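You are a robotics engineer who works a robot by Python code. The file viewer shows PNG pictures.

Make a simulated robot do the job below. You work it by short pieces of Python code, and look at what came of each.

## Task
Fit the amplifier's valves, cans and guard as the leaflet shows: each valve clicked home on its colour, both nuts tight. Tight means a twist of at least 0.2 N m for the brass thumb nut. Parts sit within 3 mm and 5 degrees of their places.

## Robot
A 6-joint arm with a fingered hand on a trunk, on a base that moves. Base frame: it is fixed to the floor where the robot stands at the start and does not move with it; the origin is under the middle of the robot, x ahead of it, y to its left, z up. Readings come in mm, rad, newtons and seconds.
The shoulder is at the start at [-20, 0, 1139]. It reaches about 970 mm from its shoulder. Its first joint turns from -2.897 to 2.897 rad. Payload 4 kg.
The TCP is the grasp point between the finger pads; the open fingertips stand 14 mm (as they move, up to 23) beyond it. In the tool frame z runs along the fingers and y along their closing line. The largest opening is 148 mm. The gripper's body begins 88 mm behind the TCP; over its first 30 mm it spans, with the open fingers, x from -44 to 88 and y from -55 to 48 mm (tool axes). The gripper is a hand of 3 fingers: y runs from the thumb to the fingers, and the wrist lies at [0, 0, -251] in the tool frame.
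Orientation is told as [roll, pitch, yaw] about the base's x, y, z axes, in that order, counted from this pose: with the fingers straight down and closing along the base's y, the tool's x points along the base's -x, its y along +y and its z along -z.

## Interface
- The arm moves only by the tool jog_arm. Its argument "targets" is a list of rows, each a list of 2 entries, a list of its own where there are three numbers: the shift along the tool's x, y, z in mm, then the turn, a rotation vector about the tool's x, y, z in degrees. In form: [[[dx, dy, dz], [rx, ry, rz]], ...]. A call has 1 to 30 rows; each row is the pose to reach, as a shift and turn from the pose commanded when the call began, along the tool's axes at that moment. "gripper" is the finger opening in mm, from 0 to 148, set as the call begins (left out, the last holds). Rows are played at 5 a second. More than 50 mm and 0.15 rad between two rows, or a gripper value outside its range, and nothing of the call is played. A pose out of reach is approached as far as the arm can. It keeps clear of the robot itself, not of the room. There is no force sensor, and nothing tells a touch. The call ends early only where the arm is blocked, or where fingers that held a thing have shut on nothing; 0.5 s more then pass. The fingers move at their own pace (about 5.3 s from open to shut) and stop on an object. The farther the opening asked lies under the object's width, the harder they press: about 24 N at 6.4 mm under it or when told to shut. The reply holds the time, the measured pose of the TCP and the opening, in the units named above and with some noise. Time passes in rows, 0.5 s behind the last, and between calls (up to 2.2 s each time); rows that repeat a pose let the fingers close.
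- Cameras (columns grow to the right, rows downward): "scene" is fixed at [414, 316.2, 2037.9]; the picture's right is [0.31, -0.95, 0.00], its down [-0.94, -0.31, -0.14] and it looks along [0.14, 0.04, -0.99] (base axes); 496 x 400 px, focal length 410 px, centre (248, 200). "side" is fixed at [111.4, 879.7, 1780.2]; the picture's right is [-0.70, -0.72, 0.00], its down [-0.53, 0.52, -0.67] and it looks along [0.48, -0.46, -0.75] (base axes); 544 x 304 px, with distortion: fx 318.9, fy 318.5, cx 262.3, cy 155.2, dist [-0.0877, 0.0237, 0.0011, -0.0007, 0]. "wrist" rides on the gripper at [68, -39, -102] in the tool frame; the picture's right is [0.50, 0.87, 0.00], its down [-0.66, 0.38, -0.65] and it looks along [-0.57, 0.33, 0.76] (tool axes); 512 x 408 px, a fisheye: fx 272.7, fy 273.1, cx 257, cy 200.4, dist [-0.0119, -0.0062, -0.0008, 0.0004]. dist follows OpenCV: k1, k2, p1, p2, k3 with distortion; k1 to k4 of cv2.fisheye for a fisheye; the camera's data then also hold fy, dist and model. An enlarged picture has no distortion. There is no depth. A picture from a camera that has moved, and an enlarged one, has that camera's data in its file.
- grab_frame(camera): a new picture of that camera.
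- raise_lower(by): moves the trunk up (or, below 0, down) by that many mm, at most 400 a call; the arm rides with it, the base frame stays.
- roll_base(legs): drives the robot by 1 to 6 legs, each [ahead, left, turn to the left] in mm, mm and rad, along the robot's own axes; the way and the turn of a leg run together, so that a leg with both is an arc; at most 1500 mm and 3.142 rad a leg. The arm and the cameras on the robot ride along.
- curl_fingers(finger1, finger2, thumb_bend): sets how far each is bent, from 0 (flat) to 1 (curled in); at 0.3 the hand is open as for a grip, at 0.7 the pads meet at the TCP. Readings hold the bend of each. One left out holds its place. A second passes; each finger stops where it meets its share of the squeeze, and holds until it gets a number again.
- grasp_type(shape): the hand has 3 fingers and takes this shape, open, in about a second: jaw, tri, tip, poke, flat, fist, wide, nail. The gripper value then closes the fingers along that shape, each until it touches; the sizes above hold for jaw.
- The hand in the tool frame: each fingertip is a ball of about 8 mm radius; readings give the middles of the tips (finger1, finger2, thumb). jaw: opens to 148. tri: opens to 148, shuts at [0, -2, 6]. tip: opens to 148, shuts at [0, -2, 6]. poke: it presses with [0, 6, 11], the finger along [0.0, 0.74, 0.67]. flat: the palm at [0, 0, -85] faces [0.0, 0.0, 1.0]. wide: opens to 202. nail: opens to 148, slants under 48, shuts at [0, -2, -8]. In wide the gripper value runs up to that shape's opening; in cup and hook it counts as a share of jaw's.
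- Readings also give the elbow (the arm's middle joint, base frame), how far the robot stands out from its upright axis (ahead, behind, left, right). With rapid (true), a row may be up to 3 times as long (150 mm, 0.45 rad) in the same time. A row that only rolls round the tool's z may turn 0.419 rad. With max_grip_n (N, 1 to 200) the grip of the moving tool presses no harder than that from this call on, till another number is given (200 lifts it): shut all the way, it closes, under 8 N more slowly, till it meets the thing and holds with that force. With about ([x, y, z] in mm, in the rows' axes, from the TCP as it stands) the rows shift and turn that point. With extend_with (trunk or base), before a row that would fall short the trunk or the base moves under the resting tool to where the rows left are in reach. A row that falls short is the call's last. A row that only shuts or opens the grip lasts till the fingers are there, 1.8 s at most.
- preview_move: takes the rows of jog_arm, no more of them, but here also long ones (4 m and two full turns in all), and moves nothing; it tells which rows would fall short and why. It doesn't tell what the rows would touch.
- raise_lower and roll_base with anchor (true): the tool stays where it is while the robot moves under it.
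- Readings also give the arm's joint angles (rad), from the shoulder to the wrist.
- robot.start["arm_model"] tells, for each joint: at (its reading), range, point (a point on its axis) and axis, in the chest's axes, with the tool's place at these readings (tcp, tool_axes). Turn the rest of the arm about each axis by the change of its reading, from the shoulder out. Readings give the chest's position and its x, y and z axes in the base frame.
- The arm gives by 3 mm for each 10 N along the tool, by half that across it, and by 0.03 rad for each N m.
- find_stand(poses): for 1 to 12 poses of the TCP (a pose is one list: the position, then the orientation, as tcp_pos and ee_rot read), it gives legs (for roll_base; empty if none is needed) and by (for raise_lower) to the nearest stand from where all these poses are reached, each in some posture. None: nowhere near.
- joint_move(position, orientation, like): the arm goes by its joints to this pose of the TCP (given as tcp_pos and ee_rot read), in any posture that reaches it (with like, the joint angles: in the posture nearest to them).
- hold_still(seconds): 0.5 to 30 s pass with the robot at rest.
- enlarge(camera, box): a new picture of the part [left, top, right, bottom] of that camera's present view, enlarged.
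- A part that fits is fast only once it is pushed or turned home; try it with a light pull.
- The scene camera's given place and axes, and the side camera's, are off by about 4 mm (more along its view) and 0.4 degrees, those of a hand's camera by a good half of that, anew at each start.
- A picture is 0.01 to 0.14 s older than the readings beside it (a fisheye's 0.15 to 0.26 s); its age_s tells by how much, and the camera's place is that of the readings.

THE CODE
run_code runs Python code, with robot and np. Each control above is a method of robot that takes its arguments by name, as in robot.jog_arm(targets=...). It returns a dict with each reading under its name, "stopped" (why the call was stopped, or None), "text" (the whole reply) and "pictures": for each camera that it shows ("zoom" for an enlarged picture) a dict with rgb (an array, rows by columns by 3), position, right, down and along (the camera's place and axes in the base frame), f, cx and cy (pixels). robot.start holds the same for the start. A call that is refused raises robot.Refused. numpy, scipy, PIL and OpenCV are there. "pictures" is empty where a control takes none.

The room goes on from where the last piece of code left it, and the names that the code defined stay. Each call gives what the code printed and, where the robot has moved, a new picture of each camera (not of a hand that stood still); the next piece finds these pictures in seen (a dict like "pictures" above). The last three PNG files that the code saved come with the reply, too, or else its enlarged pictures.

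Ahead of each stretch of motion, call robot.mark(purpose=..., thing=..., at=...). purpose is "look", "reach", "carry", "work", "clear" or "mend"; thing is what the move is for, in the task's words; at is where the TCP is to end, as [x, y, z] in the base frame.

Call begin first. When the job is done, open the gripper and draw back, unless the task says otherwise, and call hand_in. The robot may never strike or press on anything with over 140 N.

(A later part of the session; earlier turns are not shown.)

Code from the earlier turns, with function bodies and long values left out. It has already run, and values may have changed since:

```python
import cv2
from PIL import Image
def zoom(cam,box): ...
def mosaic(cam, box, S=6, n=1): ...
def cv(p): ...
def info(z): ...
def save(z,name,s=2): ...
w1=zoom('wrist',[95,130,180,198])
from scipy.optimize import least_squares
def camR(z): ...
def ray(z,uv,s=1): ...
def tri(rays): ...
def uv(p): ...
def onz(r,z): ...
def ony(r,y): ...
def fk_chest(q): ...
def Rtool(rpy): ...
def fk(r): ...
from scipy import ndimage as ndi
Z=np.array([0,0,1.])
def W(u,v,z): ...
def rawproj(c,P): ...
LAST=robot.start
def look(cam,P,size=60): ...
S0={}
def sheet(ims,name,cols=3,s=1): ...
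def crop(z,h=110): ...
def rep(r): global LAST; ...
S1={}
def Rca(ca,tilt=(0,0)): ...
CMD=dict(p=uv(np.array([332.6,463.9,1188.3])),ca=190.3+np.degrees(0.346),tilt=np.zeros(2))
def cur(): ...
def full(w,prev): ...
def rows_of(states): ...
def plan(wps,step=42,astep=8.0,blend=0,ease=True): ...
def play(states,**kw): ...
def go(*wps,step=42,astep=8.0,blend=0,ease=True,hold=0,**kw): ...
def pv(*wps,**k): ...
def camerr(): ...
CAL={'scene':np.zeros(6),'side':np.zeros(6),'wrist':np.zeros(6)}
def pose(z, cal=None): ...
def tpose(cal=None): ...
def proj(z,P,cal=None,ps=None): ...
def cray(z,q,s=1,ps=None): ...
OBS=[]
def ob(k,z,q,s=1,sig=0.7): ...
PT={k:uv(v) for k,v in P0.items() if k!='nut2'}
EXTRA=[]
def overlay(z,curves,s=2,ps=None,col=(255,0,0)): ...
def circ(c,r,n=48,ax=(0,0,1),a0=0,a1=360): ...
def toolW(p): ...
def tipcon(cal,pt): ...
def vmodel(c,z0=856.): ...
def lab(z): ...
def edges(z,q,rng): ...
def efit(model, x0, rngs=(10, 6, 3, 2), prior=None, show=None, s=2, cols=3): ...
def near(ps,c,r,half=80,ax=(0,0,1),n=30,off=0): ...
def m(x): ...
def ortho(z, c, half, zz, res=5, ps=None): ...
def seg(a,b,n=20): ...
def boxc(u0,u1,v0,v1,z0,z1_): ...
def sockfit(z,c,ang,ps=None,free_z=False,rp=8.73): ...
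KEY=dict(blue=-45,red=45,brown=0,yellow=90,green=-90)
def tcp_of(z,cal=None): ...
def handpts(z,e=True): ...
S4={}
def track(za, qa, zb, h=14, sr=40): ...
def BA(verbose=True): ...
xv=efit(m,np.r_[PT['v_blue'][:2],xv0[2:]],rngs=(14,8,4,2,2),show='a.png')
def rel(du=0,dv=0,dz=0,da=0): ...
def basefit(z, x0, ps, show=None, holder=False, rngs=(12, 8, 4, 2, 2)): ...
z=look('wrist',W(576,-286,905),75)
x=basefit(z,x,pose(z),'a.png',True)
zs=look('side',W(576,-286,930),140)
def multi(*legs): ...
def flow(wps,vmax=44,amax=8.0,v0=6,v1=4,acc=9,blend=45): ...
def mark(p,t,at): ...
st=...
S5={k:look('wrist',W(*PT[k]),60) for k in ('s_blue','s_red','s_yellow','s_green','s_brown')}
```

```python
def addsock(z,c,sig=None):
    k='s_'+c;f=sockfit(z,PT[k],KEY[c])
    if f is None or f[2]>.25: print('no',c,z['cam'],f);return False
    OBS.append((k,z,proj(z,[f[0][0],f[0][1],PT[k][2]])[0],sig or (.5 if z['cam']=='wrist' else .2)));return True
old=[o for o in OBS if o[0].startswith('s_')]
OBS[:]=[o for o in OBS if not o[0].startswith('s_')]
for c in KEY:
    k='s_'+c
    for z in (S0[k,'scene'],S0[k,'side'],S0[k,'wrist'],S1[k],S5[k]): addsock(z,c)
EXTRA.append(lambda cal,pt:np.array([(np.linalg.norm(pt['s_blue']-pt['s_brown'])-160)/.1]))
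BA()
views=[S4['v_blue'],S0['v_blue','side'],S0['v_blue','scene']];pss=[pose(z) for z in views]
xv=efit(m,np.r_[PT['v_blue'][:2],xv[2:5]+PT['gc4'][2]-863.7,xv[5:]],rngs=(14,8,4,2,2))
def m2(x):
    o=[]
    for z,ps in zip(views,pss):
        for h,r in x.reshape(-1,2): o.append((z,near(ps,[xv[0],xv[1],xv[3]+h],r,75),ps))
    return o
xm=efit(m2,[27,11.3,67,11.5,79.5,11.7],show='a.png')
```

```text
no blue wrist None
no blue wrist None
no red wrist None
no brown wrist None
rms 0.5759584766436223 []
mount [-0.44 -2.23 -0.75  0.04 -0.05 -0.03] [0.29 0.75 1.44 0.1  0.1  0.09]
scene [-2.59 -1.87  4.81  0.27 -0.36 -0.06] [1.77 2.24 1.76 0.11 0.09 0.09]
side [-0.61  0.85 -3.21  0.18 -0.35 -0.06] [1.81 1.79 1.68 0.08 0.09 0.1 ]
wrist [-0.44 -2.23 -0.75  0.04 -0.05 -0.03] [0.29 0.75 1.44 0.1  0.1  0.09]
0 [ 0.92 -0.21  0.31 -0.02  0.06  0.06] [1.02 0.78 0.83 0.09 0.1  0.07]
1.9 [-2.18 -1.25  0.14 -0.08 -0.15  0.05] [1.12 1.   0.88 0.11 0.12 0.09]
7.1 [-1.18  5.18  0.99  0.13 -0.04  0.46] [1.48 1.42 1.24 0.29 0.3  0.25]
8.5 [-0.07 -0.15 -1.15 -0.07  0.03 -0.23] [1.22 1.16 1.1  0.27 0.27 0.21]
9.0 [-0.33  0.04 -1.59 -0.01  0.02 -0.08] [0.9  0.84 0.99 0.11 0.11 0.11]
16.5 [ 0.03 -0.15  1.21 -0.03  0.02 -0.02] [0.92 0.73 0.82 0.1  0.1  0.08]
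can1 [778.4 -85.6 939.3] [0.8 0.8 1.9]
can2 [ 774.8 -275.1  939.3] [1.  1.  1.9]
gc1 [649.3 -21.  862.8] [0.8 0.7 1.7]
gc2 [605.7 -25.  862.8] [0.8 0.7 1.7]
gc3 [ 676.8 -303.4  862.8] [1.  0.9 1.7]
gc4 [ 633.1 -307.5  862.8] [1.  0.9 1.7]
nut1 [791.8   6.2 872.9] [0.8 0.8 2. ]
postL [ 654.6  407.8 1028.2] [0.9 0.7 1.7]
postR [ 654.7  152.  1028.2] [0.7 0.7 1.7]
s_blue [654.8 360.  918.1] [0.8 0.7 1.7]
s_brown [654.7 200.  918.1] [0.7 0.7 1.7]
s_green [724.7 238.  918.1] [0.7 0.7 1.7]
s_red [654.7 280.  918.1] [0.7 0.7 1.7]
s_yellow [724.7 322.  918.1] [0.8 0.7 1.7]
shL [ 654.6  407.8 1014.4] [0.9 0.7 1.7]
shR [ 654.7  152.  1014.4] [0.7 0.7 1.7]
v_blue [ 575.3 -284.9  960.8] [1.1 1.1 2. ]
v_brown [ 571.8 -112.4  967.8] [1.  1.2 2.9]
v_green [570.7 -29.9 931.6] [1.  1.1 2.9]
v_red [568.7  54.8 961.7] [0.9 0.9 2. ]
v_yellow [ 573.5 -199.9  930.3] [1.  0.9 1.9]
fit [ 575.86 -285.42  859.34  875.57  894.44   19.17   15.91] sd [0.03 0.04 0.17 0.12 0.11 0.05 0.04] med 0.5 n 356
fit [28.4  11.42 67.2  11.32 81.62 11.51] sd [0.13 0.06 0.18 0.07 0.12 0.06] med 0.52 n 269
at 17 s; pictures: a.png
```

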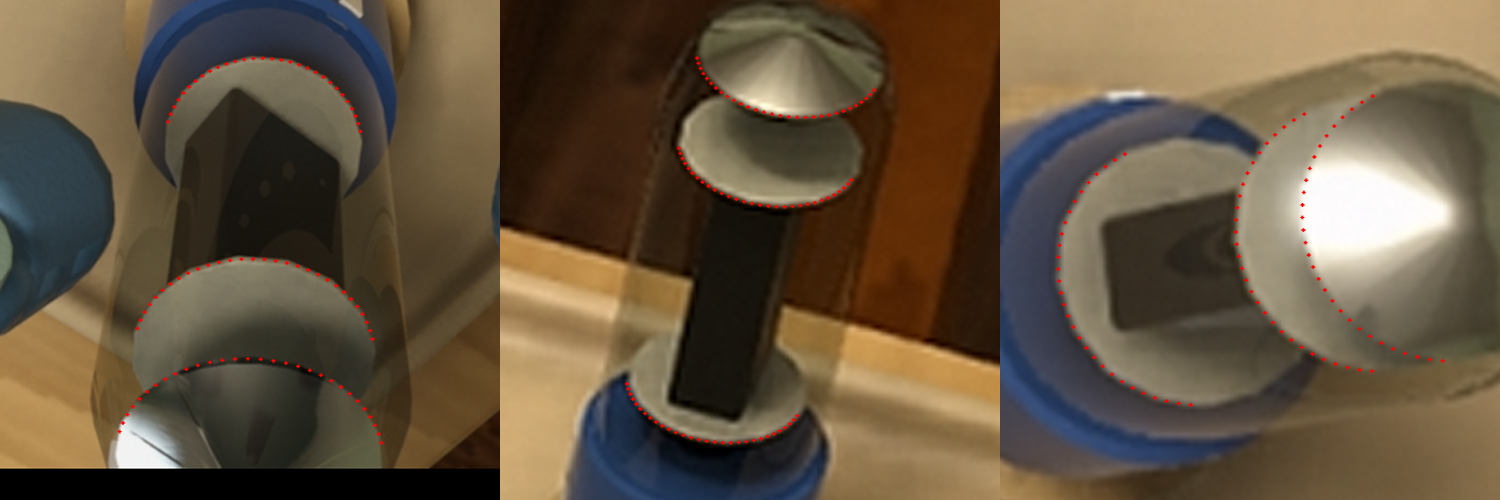

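```python
VM={'blue':[(0,15.95),(18.9,15.95),(28.4,11.4),(67.2,11.35),(81.6,11.5)]}
def axis_of(x): a=np.array([np.radians(x[3]),np.radians(x[4]),1]);return a/np.linalg.norm(a)
def sil(ps,c,ax,r,h0,h1,n=12):
    d=ps[0]-c;d=d-ax*(d@ax);D=np.linalg.norm(d);e=d/D;f=np.cross(ax,e);o=[]
    for sg in(1,-1):
        p=c+r*(e*r/D+sg*f*np.sqrt(1-(r/D)**2));o.append(seg(p+ax*h0,p+ax*h1,n))
    return o
def vfit(col,views,x0,show='a.png',rngs=(10,6,3,2,2),pss=None):
    pss=pss or [pose(z) for z in views]
    def mm(x):
        ax=axis_of(x);o=[]
        for z,ps in zip(views,pss):
            for i,(h,r) in enumerate(VM[col]): o.append((z,near(ps,x[:3]+ax*h,r,85 if i<4 else 175,ax,30 if i<4 else 50),ps))
            for s_ in sil(ps,x[:3],ax,15.95,1,18): o.append((z,s_,ps))
        return o
    return efit(mm,x0,rngs=rngs,show=show)
def stripe(z,x,a0,ps=None,name=None):
    ax=axis_of(x);hs=np.linspace(3,16,40);n=601
    G=np.array([circ(x[:3]+ax*h,16.45,n,ax,a0-30,a0+30) for h in hs]);q=proj(z,G.reshape(-1,3),ps=ps).reshape(len(hs),n,2).astype(np.float32)
    im=cv2.remap(z['rgb'],q[...,0],q[...,1],cv2.INTER_CUBIC);p=im.astype(float).min(2).mean(0)
    th=(p.max()+np.median(p))/2;lb,_=ndi.label(p>th);i=np.where(lb==lb[p.argmax()])[0]
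    if name: save(im,name,2)
    return a0-30+.1*(i[0]+i[-1])/2,.1*len(i)
tp,Rt=tcp_of(S5['v']);print(tp,Rt)
x=vfit('blue',[S5['v'],S5['side']],[*(tp-[0,0,67]),0,0]);print(x[:3]-PT['s_blue'],stripe(S5['s_blue'],x,-45))
x1=vfit('blue',[S5['v']],x,None)
print('before grasp',stripe(S4['v_blue'],np.r_[xv[:2],xv[3],0,0],0))
```

```text
[ 654.732  360.422 1017.894] [[ 0.803 -0.596  0.   ]
 [-0.596 -0.803  0.001]
 [-0.    -0.001 -1.   ]]
fit [654.65 359.58 949.1   -0.59   0.87] sd [0.1  0.07 0.13 0.12 0.08] med 1.28 n 215
[-0.15  -0.433 31.041] (np.float64(-46.95), 11.0)
fit [653.74 359.54 943.9   -2.72   1.16] sd [0.17 0.06 0.5  0.2  0.09] med 0.87 n 132
before grasp (np.float64(1.8500000000000014), 12.600000000000001)
at 17 s; pictures: a.png
```

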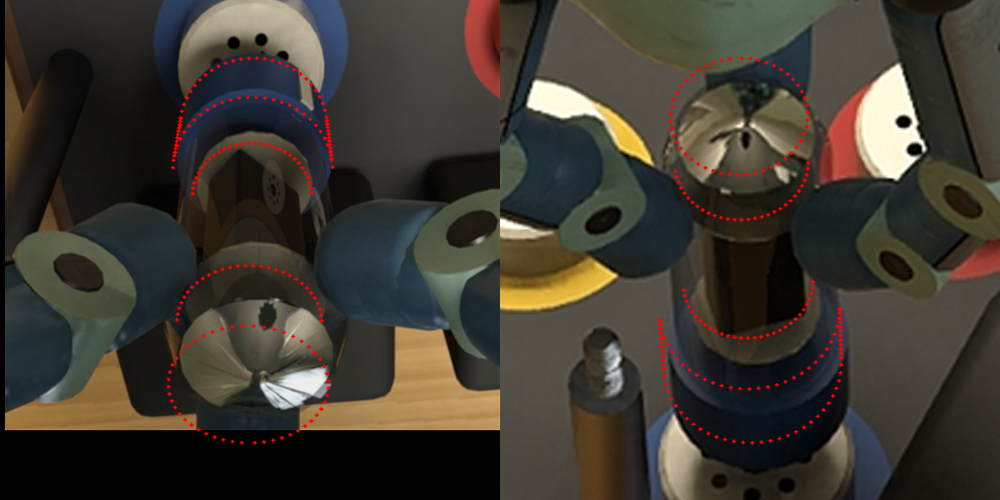

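```python
ap,e=tri([cray(S5['v'],(265,456)),cray(S5['side'],(852,285),3)]);print(ap,e)
def gmag(z):
    if '_g' not in z:
        L=cv2.GaussianBlur(lab(z),(0,0),.8);z['_g']=(cv2.Sobel(L,cv2.CV_32F,1,0)/8,cv2.Sobel(L,cv2.CV_32F,0,1)/8)
    return z['_g']
def score(curves):
    s=0
    for z,P,ps in curves:
        q=proj(z,P,ps=ps);t=np.gradient(q,axis=0);t/=np.linalg.norm(t,axis=1)[:,None]+1e-9;gx,gy=gmag(z)
        i=np.clip(np.round(q[:,1]).astype(int),0,gx.shape[0]-1);j=np.clip(np.round(q[:,0]).astype(int),0,gx.shape[1]-1)
        s+=np.sqrt(np.minimum(np.linalg.norm(-gx[i,j]*t[:,1:]+gy[i,j]*t[:,:1],axis=1),4)).sum()
    return s
x=vfit('blue',[S5['v'],S5['side']],[ap[0]+1,ap[1]-1,ap[2]-85.5,-1,1]);print(x[:3]-PT['s_blue'],stripe(S5['s_blue'],x,-45))
x=vfit('blue',[S5['v'],S5['side']],x,rngs=(6,4,3,2,2));print(x[:3]-PT['s_blue'],stripe(S5['s_blue'],x,-45))
x1=vfit('blue',[S5['v']],x,None,rngs=(4,2,2))
```

```text
[ 652.163  360.023 1025.59 ] [1.2, 1.2]
fit [652.91 359.86 941.53   0.1   -0.05] sd [0.05 0.05 0.06 0.06 0.05] med 0.71 n 373
[-1.897 -0.151 23.465] (np.float64(-48.4), 11.700000000000001)
fit [652.92 359.86 941.51   0.08  -0.05] sd [0.05 0.05 0.07 0.06 0.05] med 0.68 n 374
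[-1.887 -0.158 23.447] (np.float64(-48.349999999999994), 11.600000000000001)
fit [653.11 359.72 942.33   0.29  -0.07] sd [0.08 0.04 0.19 0.08 0.04] med 0.29 n 189
at 17 s; pictures: a.png
```

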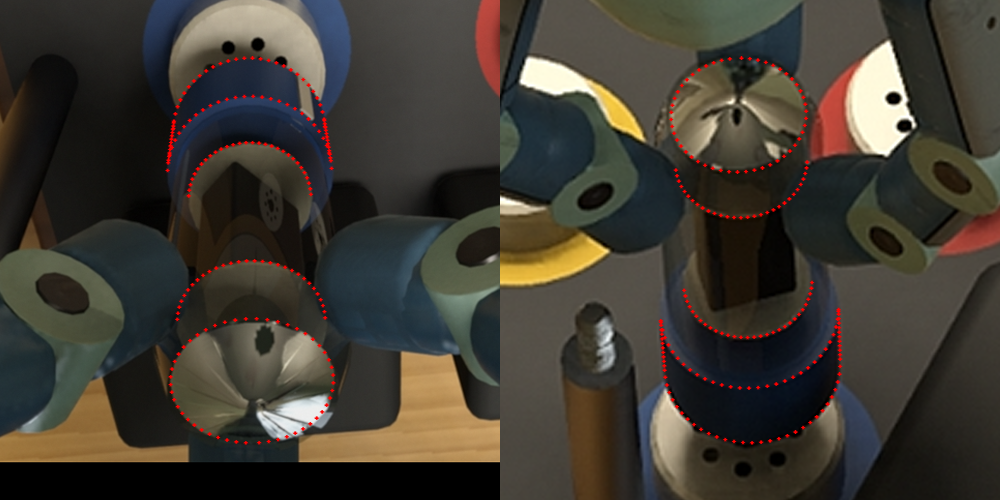

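```python
def topo(z,x,h,a,ps=None,half=20,res=12):
    c=x[:3]+axis_of(x)*h;im=ortho(z,c,half,c[2],res,ps);im=np.clip(im*(200/np.percentile(im,98)),0,255).astype(np.uint8)
    n=half*res;im=cv2.warpAffine(im,cv2.getRotationMatrix2D((n-.5,n-.5),-a,1),(2*n,2*n),flags=cv2.INTER_CUBIC)
    im[:,n][::4]=(255,0,0)
    for k in(-4,0,4): im[n+k*res][::6]=(255,0,0)
    return im
xpre=np.r_[xv[:2],xv[3],0,0]
sheet([topo(S5['s_blue'],x1,28.6,-48.3),topo(S5['s_blue'],x1,18.3,-48.3),topo(S5['side'],x,28.6,-48.3),topo(S4['v_blue'],xpre,28.6,1.5),topo(S4['v_blue'],xpre,18.3,1.5),topo(S0['v_blue','scene'],xpre,18.3,1.5)],'a.png',3)
```

```text
at 17 s; pictures: a.png
```

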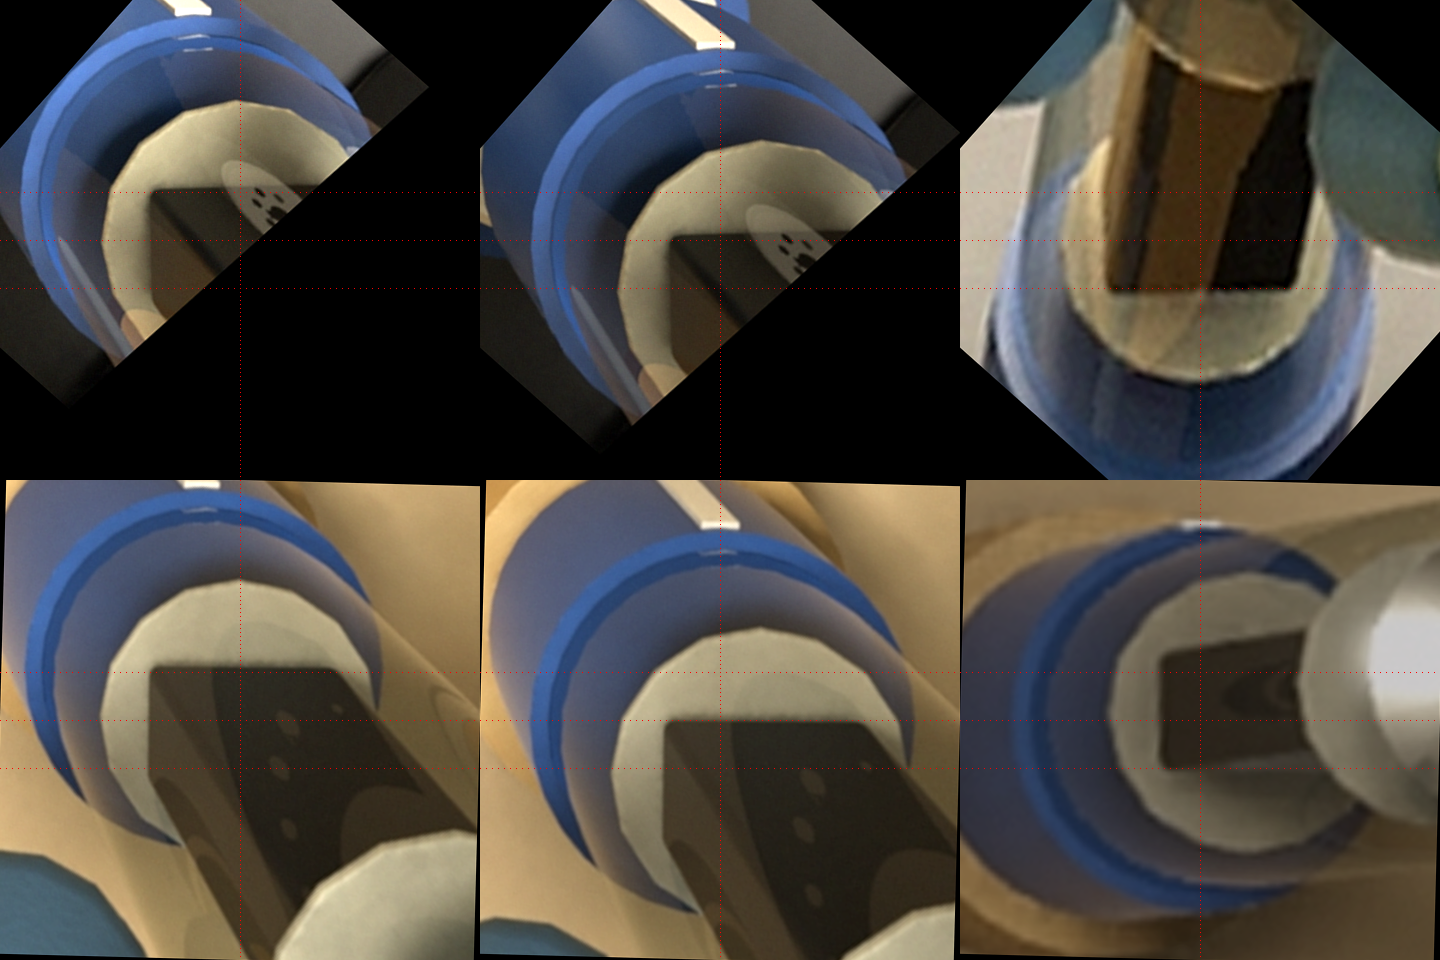

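```python
def locate(cols,verbose=False):
    # pose of the wrist camera at this moment from the free sockets
    obs=[]
    for c in cols:
        k='s_'+c
        try: z=look('wrist',W(*PT[k]),60)
        except Exception as e: continue
        f=sockfit(z,PT[k],KEY[c])
        if f is None or f[2]>.25 or abs(f[0][3]-8.73)>.3: continue
        obs.append((k,z,proj(z,[f[0][0],f[0][1],PT[k][2]])[0],.5))
    return fixpose(obs)
def fixpose(obs):
    t=LAST['time']
    def res(e):
        cal=dict(CAL);cal[t]=e
        return np.concatenate([(proj(z,PT[k],cal)[0]-q)/s for k,z,q,s in obs]+[e/np.array([1.3]*3+[.12]*3)])
    s=least_squares(res,np.zeros(6));CAL[t]=s.x;OBS.extend(obs);print('located by',[o[0] for o in obs],s.x.round(2),np.abs(s.fun).max().round(2))
def measure(col,x0,free,side=True,rngs=(10,6,3,2,2)):
    locate(free)
    zv=look('wrist',W(*x0[:2],x0[2]+VM[col][-1][0]*.55),VM[col][-1][0]*.45+40);zs=look('side',W(*x0[:2],x0[2]+40),130);zb=look('wrist',W(*x0[:2],x0[2]+10),55)
    x=vfit(col,[zv]+([zs] if side else []),x0,rngs=rngs)
    x1=vfit(col,[zv],x,None,rngs=(4,2,2));tp=tcp_of(zv)[0]
    print('vs socket',x[:3]-PT['s_'+col],x1[:3]-PT['s_'+col],'stripe',stripe(zb,x1,KEY[col]),'tcp',tp,'tcp-cmd',tp-CMD['p'],'valve-tcp',x1[:3]-tp)
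    global ZV,ZS,ZB;ZV,ZS,ZB=zv,zs,zb
    return x
r=go(rel(1.8,0.2,-6.5,2.3),step=9)
x=measure('blue',x+[1.8,.2,-6.5,0,0],['red','yellow','green','brown'])
sheet([ZB,ZS],'b.png',2)
```

```text
t 17.5 stop None tcp uv [ 654.088  359.555 1009.1  ] rot [ -0.115  -0.057 165.413] w 23.9 fk uv [ 655.779  361.349 1009.03 ] q [-0.663, 0.628, 0.0, 1.356, -0.082, 1.065, 2.873]
   cmd [ 655.3  360.  1009.5   -4.2    0.     0. ] err [-1.212 -0.445 -0.4  ] tips [[17.2, 9.7, 6.9], [-17.5, 8.7, 4.6], [-0.3, -18.4, 5.9]]
located by ['s_red', 's_yellow', 's_green', 's_brown'] [ 0.59 -0.87 -2.12  0.09 -0.02 -0.21] 1.71
fit [654.62 359.95 933.43   0.29  -0.14] sd [0.03 0.03 0.04 0.04 0.04] med 0.46 n 379
fit [654.61 359.9  933.41   0.3   -0.08] sd [0.07 0.04 0.18 0.07 0.04] med 0.29 n 189
vs socket [-0.178 -0.065 15.367] [-0.193 -0.111 15.351] stripe (np.float64(-45.099999999999994), 11.3) tcp [ 656.256  360.639 1008.98 ] tcp-cmd [ 0.956  0.639 -0.52 ] valve-tcp [ -1.646  -0.735 -75.569]
at 17 s; pictures: scene, wrist, side, a.png, b.png
```

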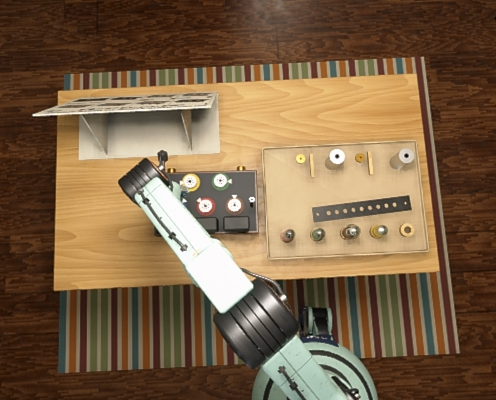

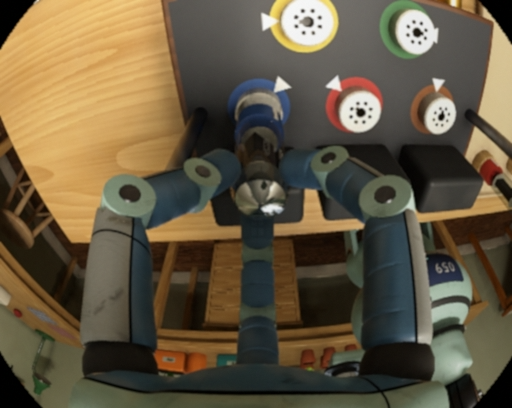

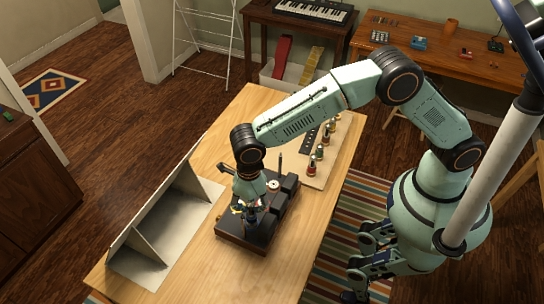

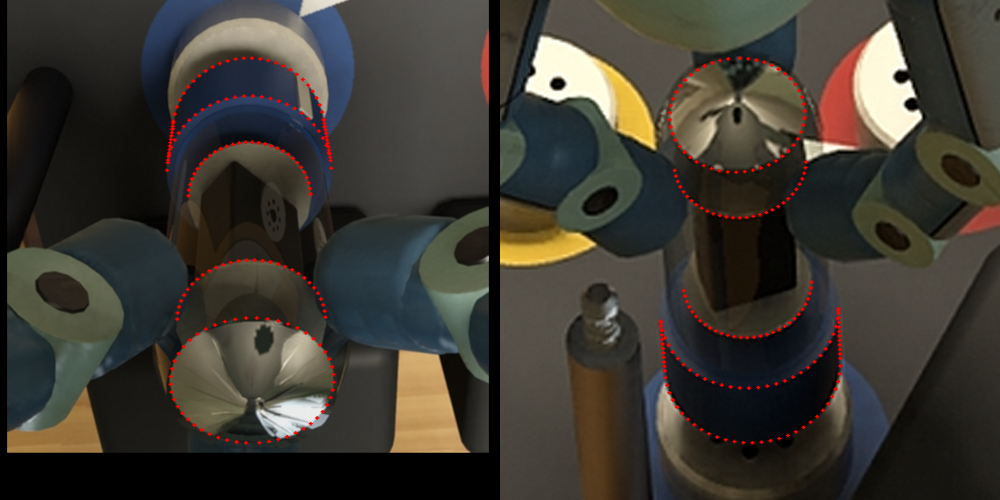

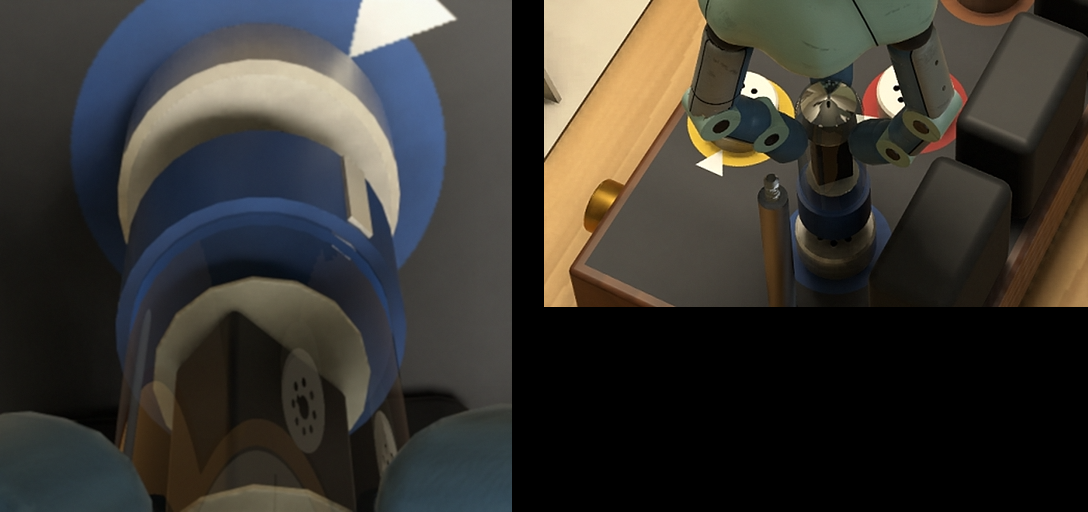

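```python
mark('work','blue valve',(655.5,360,993))
r=go(rel(0.2,0.05,-16.5),step=3,ease=False)
def zscan(col,x,lo=-2,hi=16):
    zv=look('wrist',W(*x[:2],x[2]+40),85);ps=pose(zv);ax=axis_of(x);best=[]
    for dz in np.arange(lo,hi,.5):
        best.append((score([(zv,near(ps,x[:3]+[0,0,dz]+ax*h,r,85,ax),ps) for h,r in VM[col]]),dz))
    return x+[0,0,max(best)[1],0,0]
def measure(col,x0,free,side=True,rngs=(10,6,3,2,2),scan=None):
    locate(free)
    if scan: x0=zscan(col,x0,*scan)
    zv=look('wrist',W(*x0[:2],x0[2]+VM[col][-1][0]*.55),VM[col][-1][0]*.45+40);zs=look('side',W(*x0[:2],x0[2]+40),130);zb=look('wrist',W(*x0[:2],x0[2]+10),55)
    x=vfit(col,[zv]+([zs] if side else []),x0,rngs=rngs)
    x1=vfit(col,[zv],x,None,rngs=(4,2,2));tp=tcp_of(zv)[0]
    print('vs socket',x[:3]-PT['s_'+col],x1[:3]-PT['s_'+col],'stripe',stripe(zb,x1,KEY[col]),'tcp',tp,'tcp-cmd',tp-CMD['p'],'valve-tcp',x1[:3]-tp)
    global ZV,ZS,ZB;ZV,ZS,ZB=zv,zs,zb
    return x
x=measure('blue',np.r_[PT['s_blue'],0,0],['red','yellow','green','brown'],scan=(-2,16))
sheet([ZB,ZS],'b.png',2)
```

```text
t 19.1 stop None tcp uv [654.748 360.805 995.4  ] rot [ -0.115  -0.057 165.413] w 24.3 fk uv [656.348 361.807 994.468] q [-0.661, 0.646, 0.0, 1.368, -0.084, 1.033, 2.873]
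   cmd [655.5  360.05 993.    -4.2    0.     0.  ] err [-0.752  0.755  2.4  ] tips [[16.1, 10.9, 4.4], [-17.5, 8.7, 4.6], [-0.4, -17.5, 5.6]]
located by ['s_red', 's_yellow', 's_green', 's_brown'] [ 1.6  -0.49 -1.41  0.02 -0.02 -0.08] 1.23
fit [654.88 359.87 919.16   0.27  -0.12] sd [0.04 0.03 0.05 0.04 0.04] med 0.48 n 368
fit [655.01 359.86 919.41   0.31  -0.1 ] sd [0.07 0.03 0.18 0.07 0.04] med 0.27 n 185
vs socket [ 0.076 -0.15   1.101] [ 0.204 -0.154  1.353] stripe (np.float64(-71.5), 7.1000000000000005) tcp [656.737 360.517 994.77 ] tcp-cmd [1.237 0.467 1.77 ] valve-tcp [ -1.731  -0.656 -75.356]
at 19 s; pictures: scene, wrist, side, a.png, b.png
```

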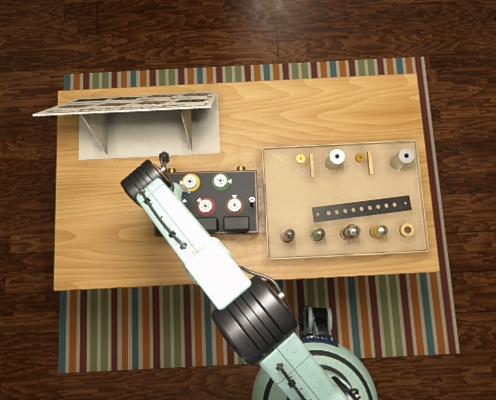

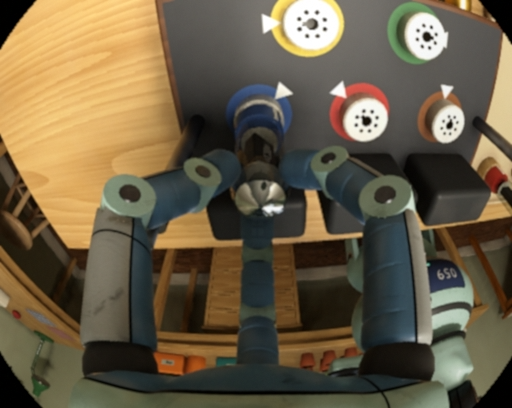

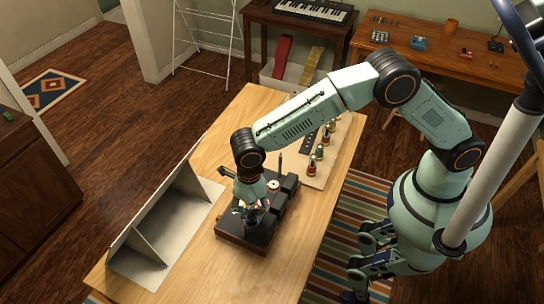

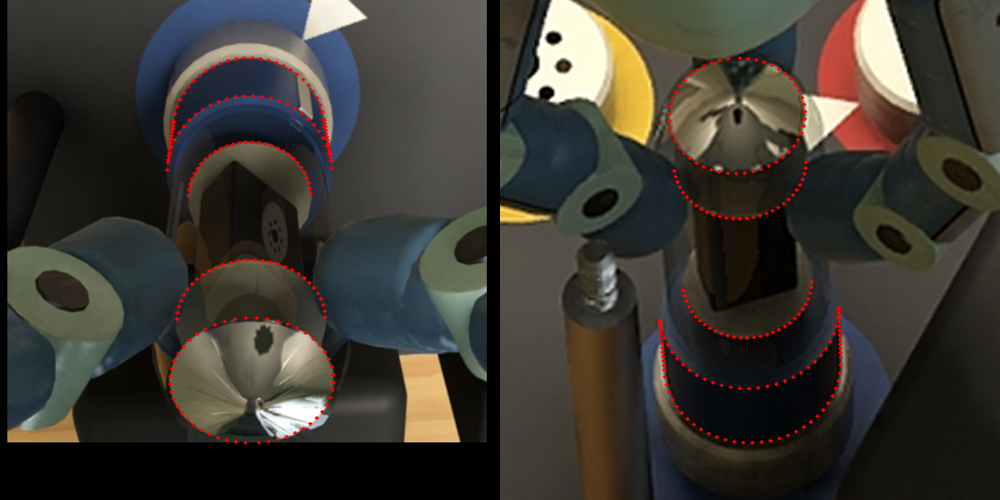

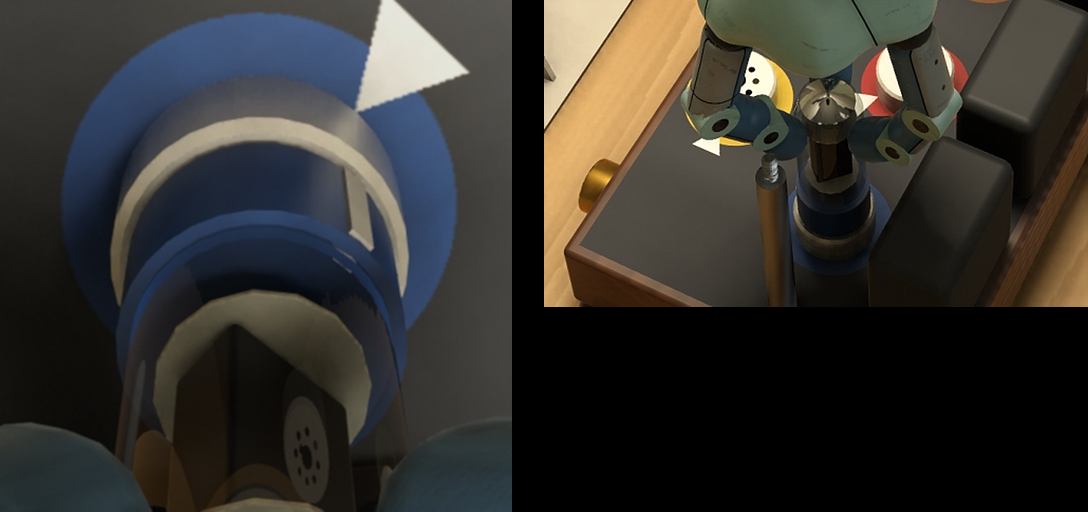

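```python
r=go(rel(0,0,-5),step=2,ease=False)
x=measure('blue',x,['red','yellow','green','brown'],scan=(-3,3))
```

```text
t 19.8 stop None tcp uv [655.32  360.919 994.8  ] rot [ -0.344  -0.057 165.413] w 24.8 fk uv [655.835 360.673 994.599] q [-0.661, 0.648, 0.0, 1.368, -0.082, 1.03, 2.873]
   cmd [655.5  360.05 988.    -4.2    0.     0.  ] err [-0.18   0.869  6.8  ] tips [[16.1, 10.9, 4.4], [-16.3, 8.3, 5.4], [-0.4, -17.5, 5.6]]
located by ['s_red', 's_yellow', 's_green', 's_brown'] [ 1.09 -1.39 -2.12  0.05 -0.03 -0.05] 1.63
fit [654.87 359.97 919.42   0.41  -0.21] sd [0.04 0.03 0.05 0.04 0.04] med 0.45 n 362
fit [654.78 359.97 919.23   0.39  -0.19] sd [0.07 0.04 0.18 0.07 0.04] med 0.29 n 189
vs socket [ 0.067 -0.044  1.363] [-0.022 -0.049  1.174] stripe (np.float64(-71.7), 6.7) tcp [656.6   360.483 993.826] tcp-cmd [1.1   0.433 5.826] valve-tcp [ -1.819  -0.517 -74.591]
at 20 s; pictures: scene, wrist, side, a.png
```

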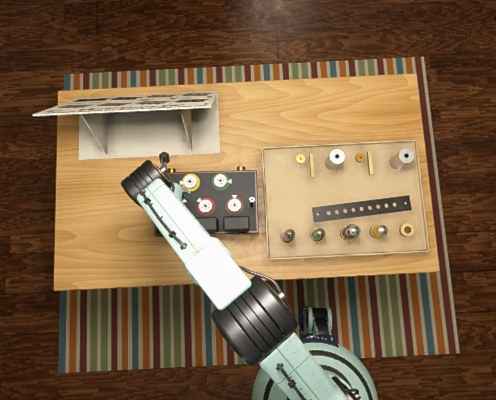

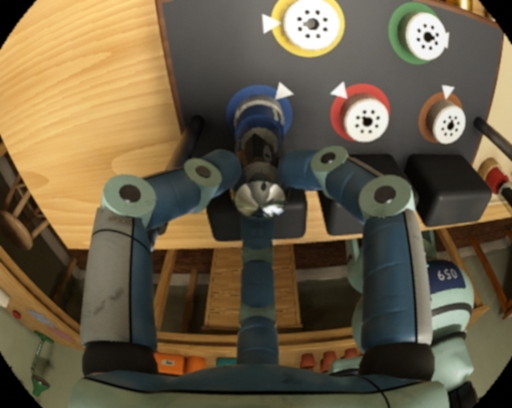

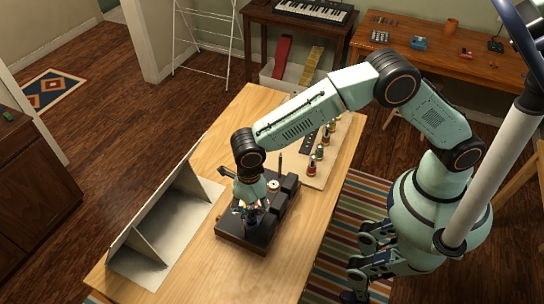

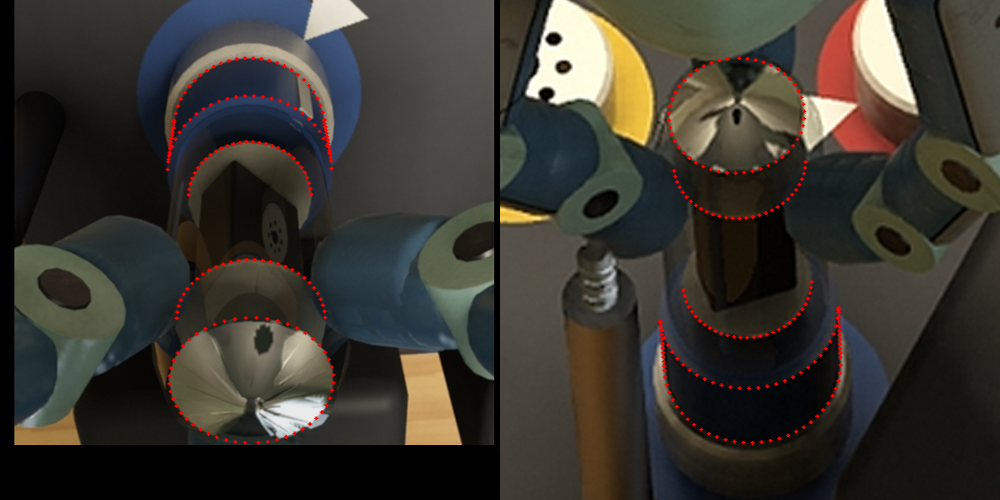

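```python
r=go(rel(0,0,9),step=3,ease=False,hold=1)
x=measure('blue',x,['red','yellow','green','brown'],scan=(-3,5))
```

```text
t 20.7 stop None tcp uv [653.691 360.228 995.6  ] rot [ -0.057  -0.115 165.356] w 24.4 fk uv [655.503 362.358 994.633] q [-0.66, 0.644, 0.0, 1.368, -0.082, 1.037, 2.871]
   cmd [655.5  360.05 997.    -4.2    0.     0.  ] err [-1.809  0.178 -1.4  ] tips [[16.1, 10.9, 4.4], [-17.3, 9.7, 5.0], [-0.4, -17.5, 5.6]]
located by ['s_red', 's_yellow', 's_green', 's_brown'] [ 0.24 -0.32 -1.41  0.08 -0.04 -0.01] 1.09
fit [654.89 359.98 919.23   0.44  -0.17] sd [0.04 0.03 0.05 0.04 0.04] med 0.49 n 365
fit [654.79 359.99 918.97   0.4   -0.14] sd [0.07 0.04 0.18 0.07 0.04] med 0.31 n 187
vs socket [ 0.086 -0.035  1.171] [-0.015 -0.025  0.913] stripe (np.float64(-71.65), 6.800000000000001) tcp [656.645 360.512 994.156] tcp-cmd [ 1.145  0.462 -2.844] valve-tcp [ -1.857  -0.522 -75.183]
at 21 s; pictures: scene, wrist, side, a.png
```

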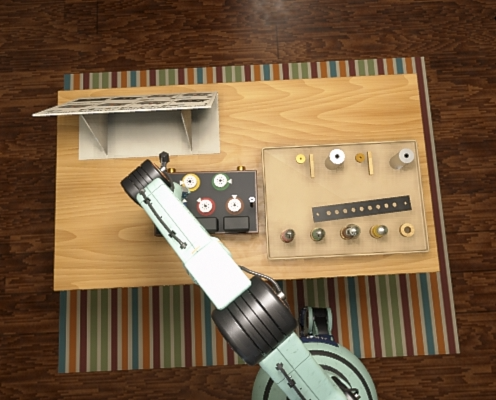

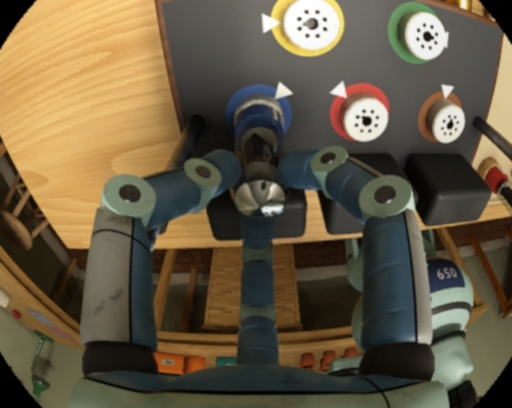

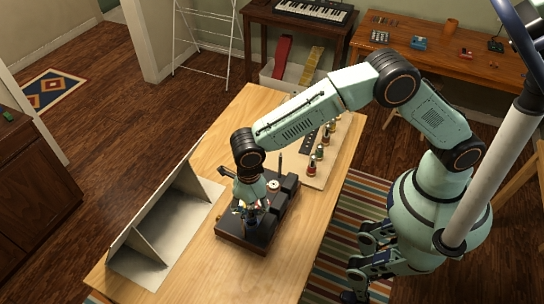

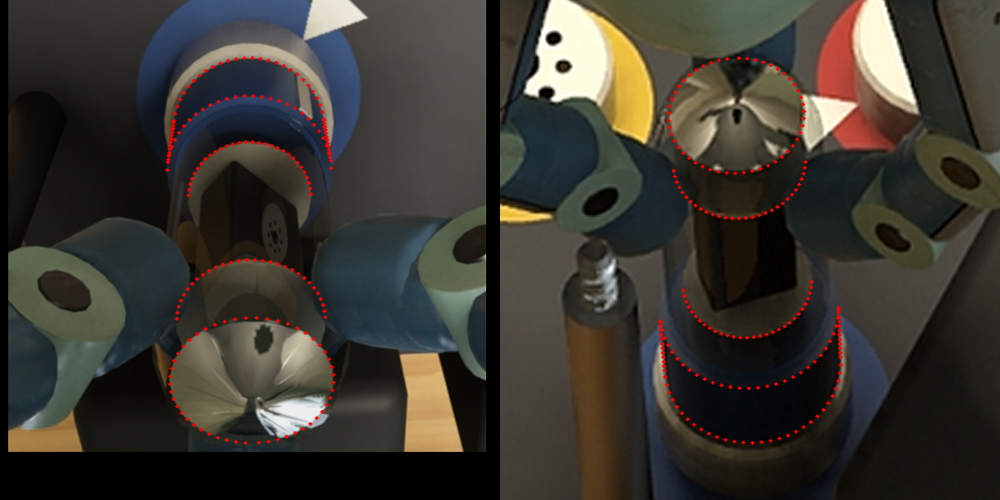

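```python
BA(False)
VP={}
for col in ('red','brown','yellow','green'):
    k='v_'+col;views=[S0[k,'side'],S0[k,'scene']]+({'red':[w1],'green':[w1],'yellow':[S4['v_yellow']]}.get(col,[]));pss=[pose(z) for z in views]
    ref=np.r_[xv[2:5]+PT['gc4'][2]-862.8,xv[5:]]
    y=efit(m,np.r_[PT[k][:2],ref],prior=lambda x:(x[2:]-ref)/.05);VP[col]=np.r_[y[:2],y[3]]
    top=PT[k][2]-y[3]
    def m2(x):
        return [(z,near(ps,[y[0],y[1],y[3]+h],r,75),ps) for z,ps in zip(views,pss) for h,r in x.reshape(-1,2)]
    xm=efit(m2,[28.4,11.4,top-18,11.35,top-3.6,11.5],show=col+'.png',prior=lambda x:(x[1::2]-11.4)/.2)
    VM[col]=VM['blue'][:2]+[tuple(a) for a in xm.reshape(-1,2)]
sheet([np.array(Image.open(c+'.png'))[:,:1000] for c in VP],'a.png',2,.8)
import os
for c in VP: os.remove(c+'.png')
print(VP)
```

```text
rms 0.5302716820279877 []
mount [-0.3  -2.21 -1.26  0.03 -0.11 -0.07] [0.26 0.74 1.33 0.09 0.09 0.08]
fit [568.49  54.65 860.51 876.78 895.98  19.11  15.97] sd [0.06 0.06 0.12 0.14 0.05 0.07 0.07] med 0.49 n 360
fit [28.59 11.35 67.38 11.26 81.95 11.52] sd [0.13 0.05 0.16 0.08 0.11 0.05] med 0.47 n 267
fit [ 571.17 -110.79  864.96  881.17  895.97   19.15   15.76] sd [0.05 0.09 0.15 0.12 0.05 0.08 0.07] med 0.53 n 205
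fit [29.64 12.31 70.85 10.82 85.54 11.41] sd [0.19 0.09 0.17 0.11 0.14 0.07] med 0.5 n 170
fit [ 574.33 -200.25  859.99  875.96  895.26   19.06   15.9 ] sd [0.03 0.03 0.14 0.13 0.15 0.04 0.03] med 0.45 n 346
fit [28.96 11.43 38.19 11.4  52.43 11.56] sd [0.18 0.06 0.16 0.07 0.15 0.06] med 0.47 n 267
fit [570.31 -30.42 860.16 876.43 895.84  19.1   15.97] sd [0.05 0.07 0.14 0.13 0.12 0.06 0.06] med 0.47 n 357
fit [28.62 11.38 37.47 11.1  52.04 11.49] sd [0.14 0.07 0.16 0.08 0.13 0.06] med 0.5 n 256
{'red': array([568.493,  54.646, 876.784]), 'brown': array([ 571.174, -110.788,  881.171]), 'yellow': array([ 574.331, -200.246,  875.964]), 'green': array([570.314, -30.418, 876.434])}
at 21 s; pictures: a.png
```

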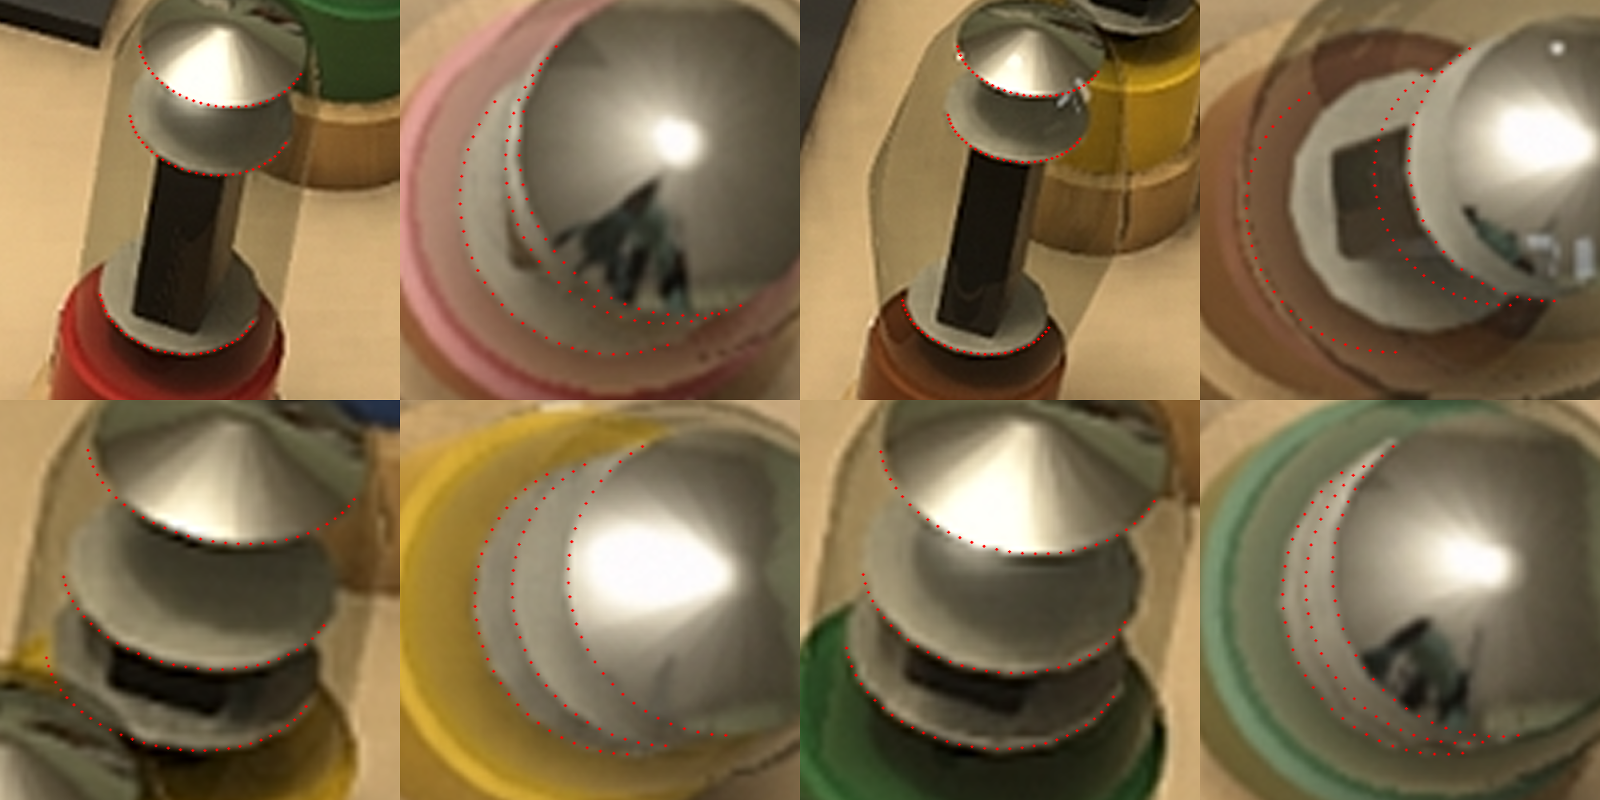

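```python
VM['red']=VM['blue'];VM['yellow']=VM['green']=[(0,15.95),(18.9,15.95),(28.4,11.4),(37.6,11.35),(51.8,11.5)]
def off(p): return np.array([1.15+(360-p[1])*.0052,0.45,-0.5])
def cmdfor(p): return np.array(p[:3],float)-off(p)
print(tcp_of(S4['v_blue'])[0]-[574,-290.3,942],tcp_of(ZV)[0]-CMD['p'])
mark('clear','blue valve',(655.5,360,994.5))
r=play([full(rel(0,0,-2.3),cur())]*2,gripper=46)
g=cmdfor(VP['red']+[0,0,65]);mark('reach','red valve',g)
st=flow([rel(0,0,62),(600,220,1058,-20),(g[0],g[1],1020,-35),(*g,-35)],blend=30,v1=3)
print(np.array(st)[:,:4].round(0))
r=play(st)
def pregrasp(col):
    z=look('wrist',W(*VP[col])+Z*25,75);ps=pose(z);tp=tcp_of(z)[0]
    best=max((score([(z,near(ps,VP[col]+[a,b,dz],r,85),ps) for dz,r in [(0,16),(18.9,16),(0,19.2),(-16.1,19.2),(28.4,11.4)]]),a,b) for a in np.arange(-6,6.1,.5) for b in np.arange(-6,6.1,.5))
    x=basefit(z,VP[col]+[best[1],best[2],0],ps,None,True,rngs=(5,3,2))
    x=vfit(col,[z],np.r_[x,0,0],'a.png',rngs=(5,3,2,2))
    print('valve-tcp',x[:3]-tp,'stripe',stripe(z,x,0));return z,x
def stripe(z,x,a0,ps=None,name=None):
    ax=axis_of(x);hs=np.linspace(8,16,30);n=401
    G=np.array([circ(x[:3]+ax*h,16.45,n,ax,a0-20,a0+20) for h in hs]);q=proj(z,G.reshape(-1,3),ps=ps).reshape(len(hs),n,2).astype(np.float32)
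    im=cv2.remap(z['rgb'],q[...,0],q[...,1],cv2.INTER_CUBIC);p=im.astype(float).min(2).mean(0)
    th=(p.max()+np.median(p))/2;lb,_=ndi.label(p>th);i=np.where(lb==lb[p.argmax()])[0]
    return round(a0-20+.1*(i[0]+i[-1])/2,2),round(.1*len(i),1)
z,x=pregrasp('red')
```

```text
[ 4.251  0.753 -0.129] [ 0.454  0.872 -1.641]
t 21.6 stop None tcp uv [655.533 359.143 995.3  ] rot [ -0.172  -0.057 165.356] w 44.9 fk uv [657.294 358.574 995.129] q [-0.658, 0.646, 0.0, 1.368, -0.084, 1.035, 2.871]
   cmd [655.5  360.05 994.7   -4.2    0.     0.  ] err [ 0.033 -0.907  0.6  ] tips [[25.4, 14.2, 5.7], [-25.6, 13.8, 6.3], [-0.1, -30.9, 5.9]]
[[ 655.  360. 1000.   -4.]
 [ 655.  360. 1015.   -4.]
 [ 655.  360. 1038.   -4.]
 [ 650.  346. 1054.   -6.]
 [ 636.  311. 1057.  -10.]
 [ 621.  272. 1058.  -14.]
 [ 606.  233. 1057.  -18.]
 [ 595.  193. 1052.  -22.]
 [ 586.  153. 1043.  -26.]
 [ 578.  113. 1033.  -30.]
 [ 570.   74. 1023.  -33.]
 [ 566.   56. 1001.  -35.]
 [ 566.   54.  974.  -35.]
 [ 566.   54.  954.  -35.]
 [ 566.   54.  945.  -35.]
 [ 566.   54.  942.  -35.]]
t 25.3 stop None tcp uv [566.738  55.079 943.6  ] rot [ -0.172   0.    134.817] w 47.4 fk uv [566.941  54.468 943.098] q [-0.14, 0.278, 0.0, 2.204, -0.03, 0.541, 2.871]
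   cmd [565.756  54.196 942.284 -35.      0.      0.   ] err [0.982 0.884 1.316] tips [[26.7, 14.5, 5.9], [-27.4, 15.1, 6.6], [0.0, -31.3, 5.8]]
fit [567.54  56.06 876.79] sd [0.08 0.06 0.26] med 0.42 n 121
fit [567.77  55.89 877.38  -0.11   0.02] sd [0.1  0.07 0.38 0.1  0.08] med 0.29 n 159
valve-tcp [  1.198   0.303 -66.142] stripe (np.float64(1.4), 11.3)
at 25 s; pictures: scene, wrist, side, a.png
```

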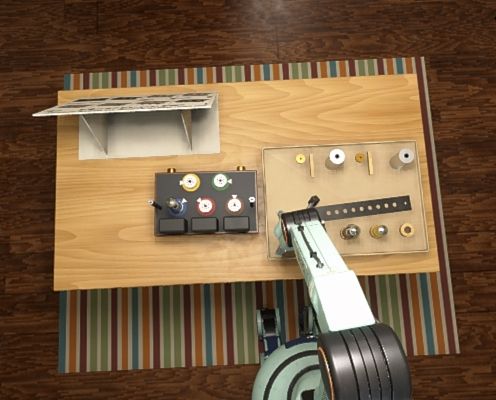

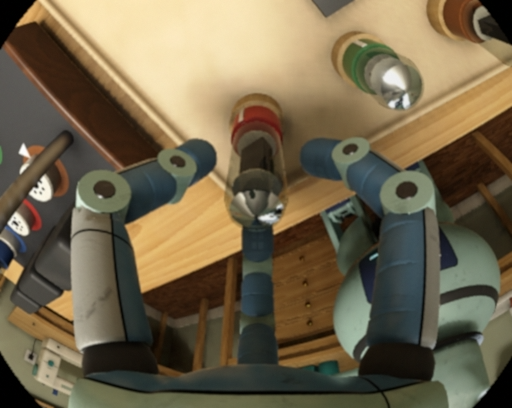

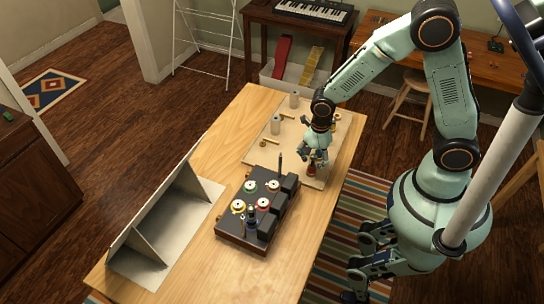

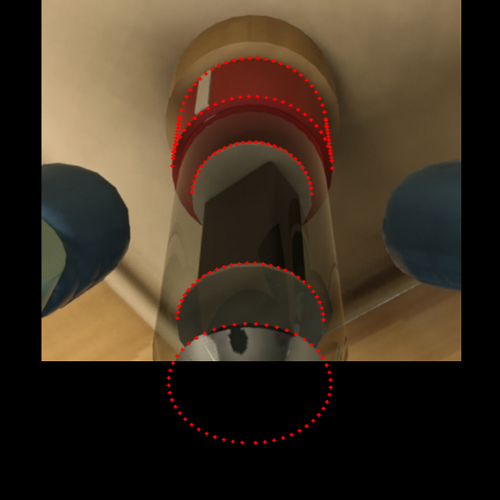

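```python
S6={'green':look('wrist',W(*VP['green'])+Z*20,70),'brown':look('wrist',W(571,-115,900),90),'red':z}
r=play([full(rel(1.8,-0.2,0),cur())]*5,gripper=0)
z=look('wrist',W(*VP['red'])+Z*45,85);x=vfit('red',[z],x+[0.5,-1,2,0,0]);print(x[:3]-tcp_of(z)[0],stripe(z,x,0))
```

```text
t 26.8 stop None tcp uv [569.219  54.297 943.9  ] rot [ -0.172   0.    134.817] w 26.5 fk uv [569.423  54.864 944.047] q [-0.14, 0.279, 0.0, 2.197, -0.03, 0.545, 2.871]
   cmd [567.556  53.996 942.284 -35.      0.      0.   ] err [1.664 0.301 1.616] tips [[16.9, 10.5, 5.0], [-17.9, 9.4, 5.9], [-0.1, -19.9, 5.5]]
fit [569.59  53.95 882.17   1.17  -0.9 ] sd [0.1  0.08 0.2  0.11 0.09] med 0.75 n 187
[  0.608  -0.061 -62.106] (np.float64(0.7), 10.5)
at 27 s; pictures: scene, wrist, side, a.png
```

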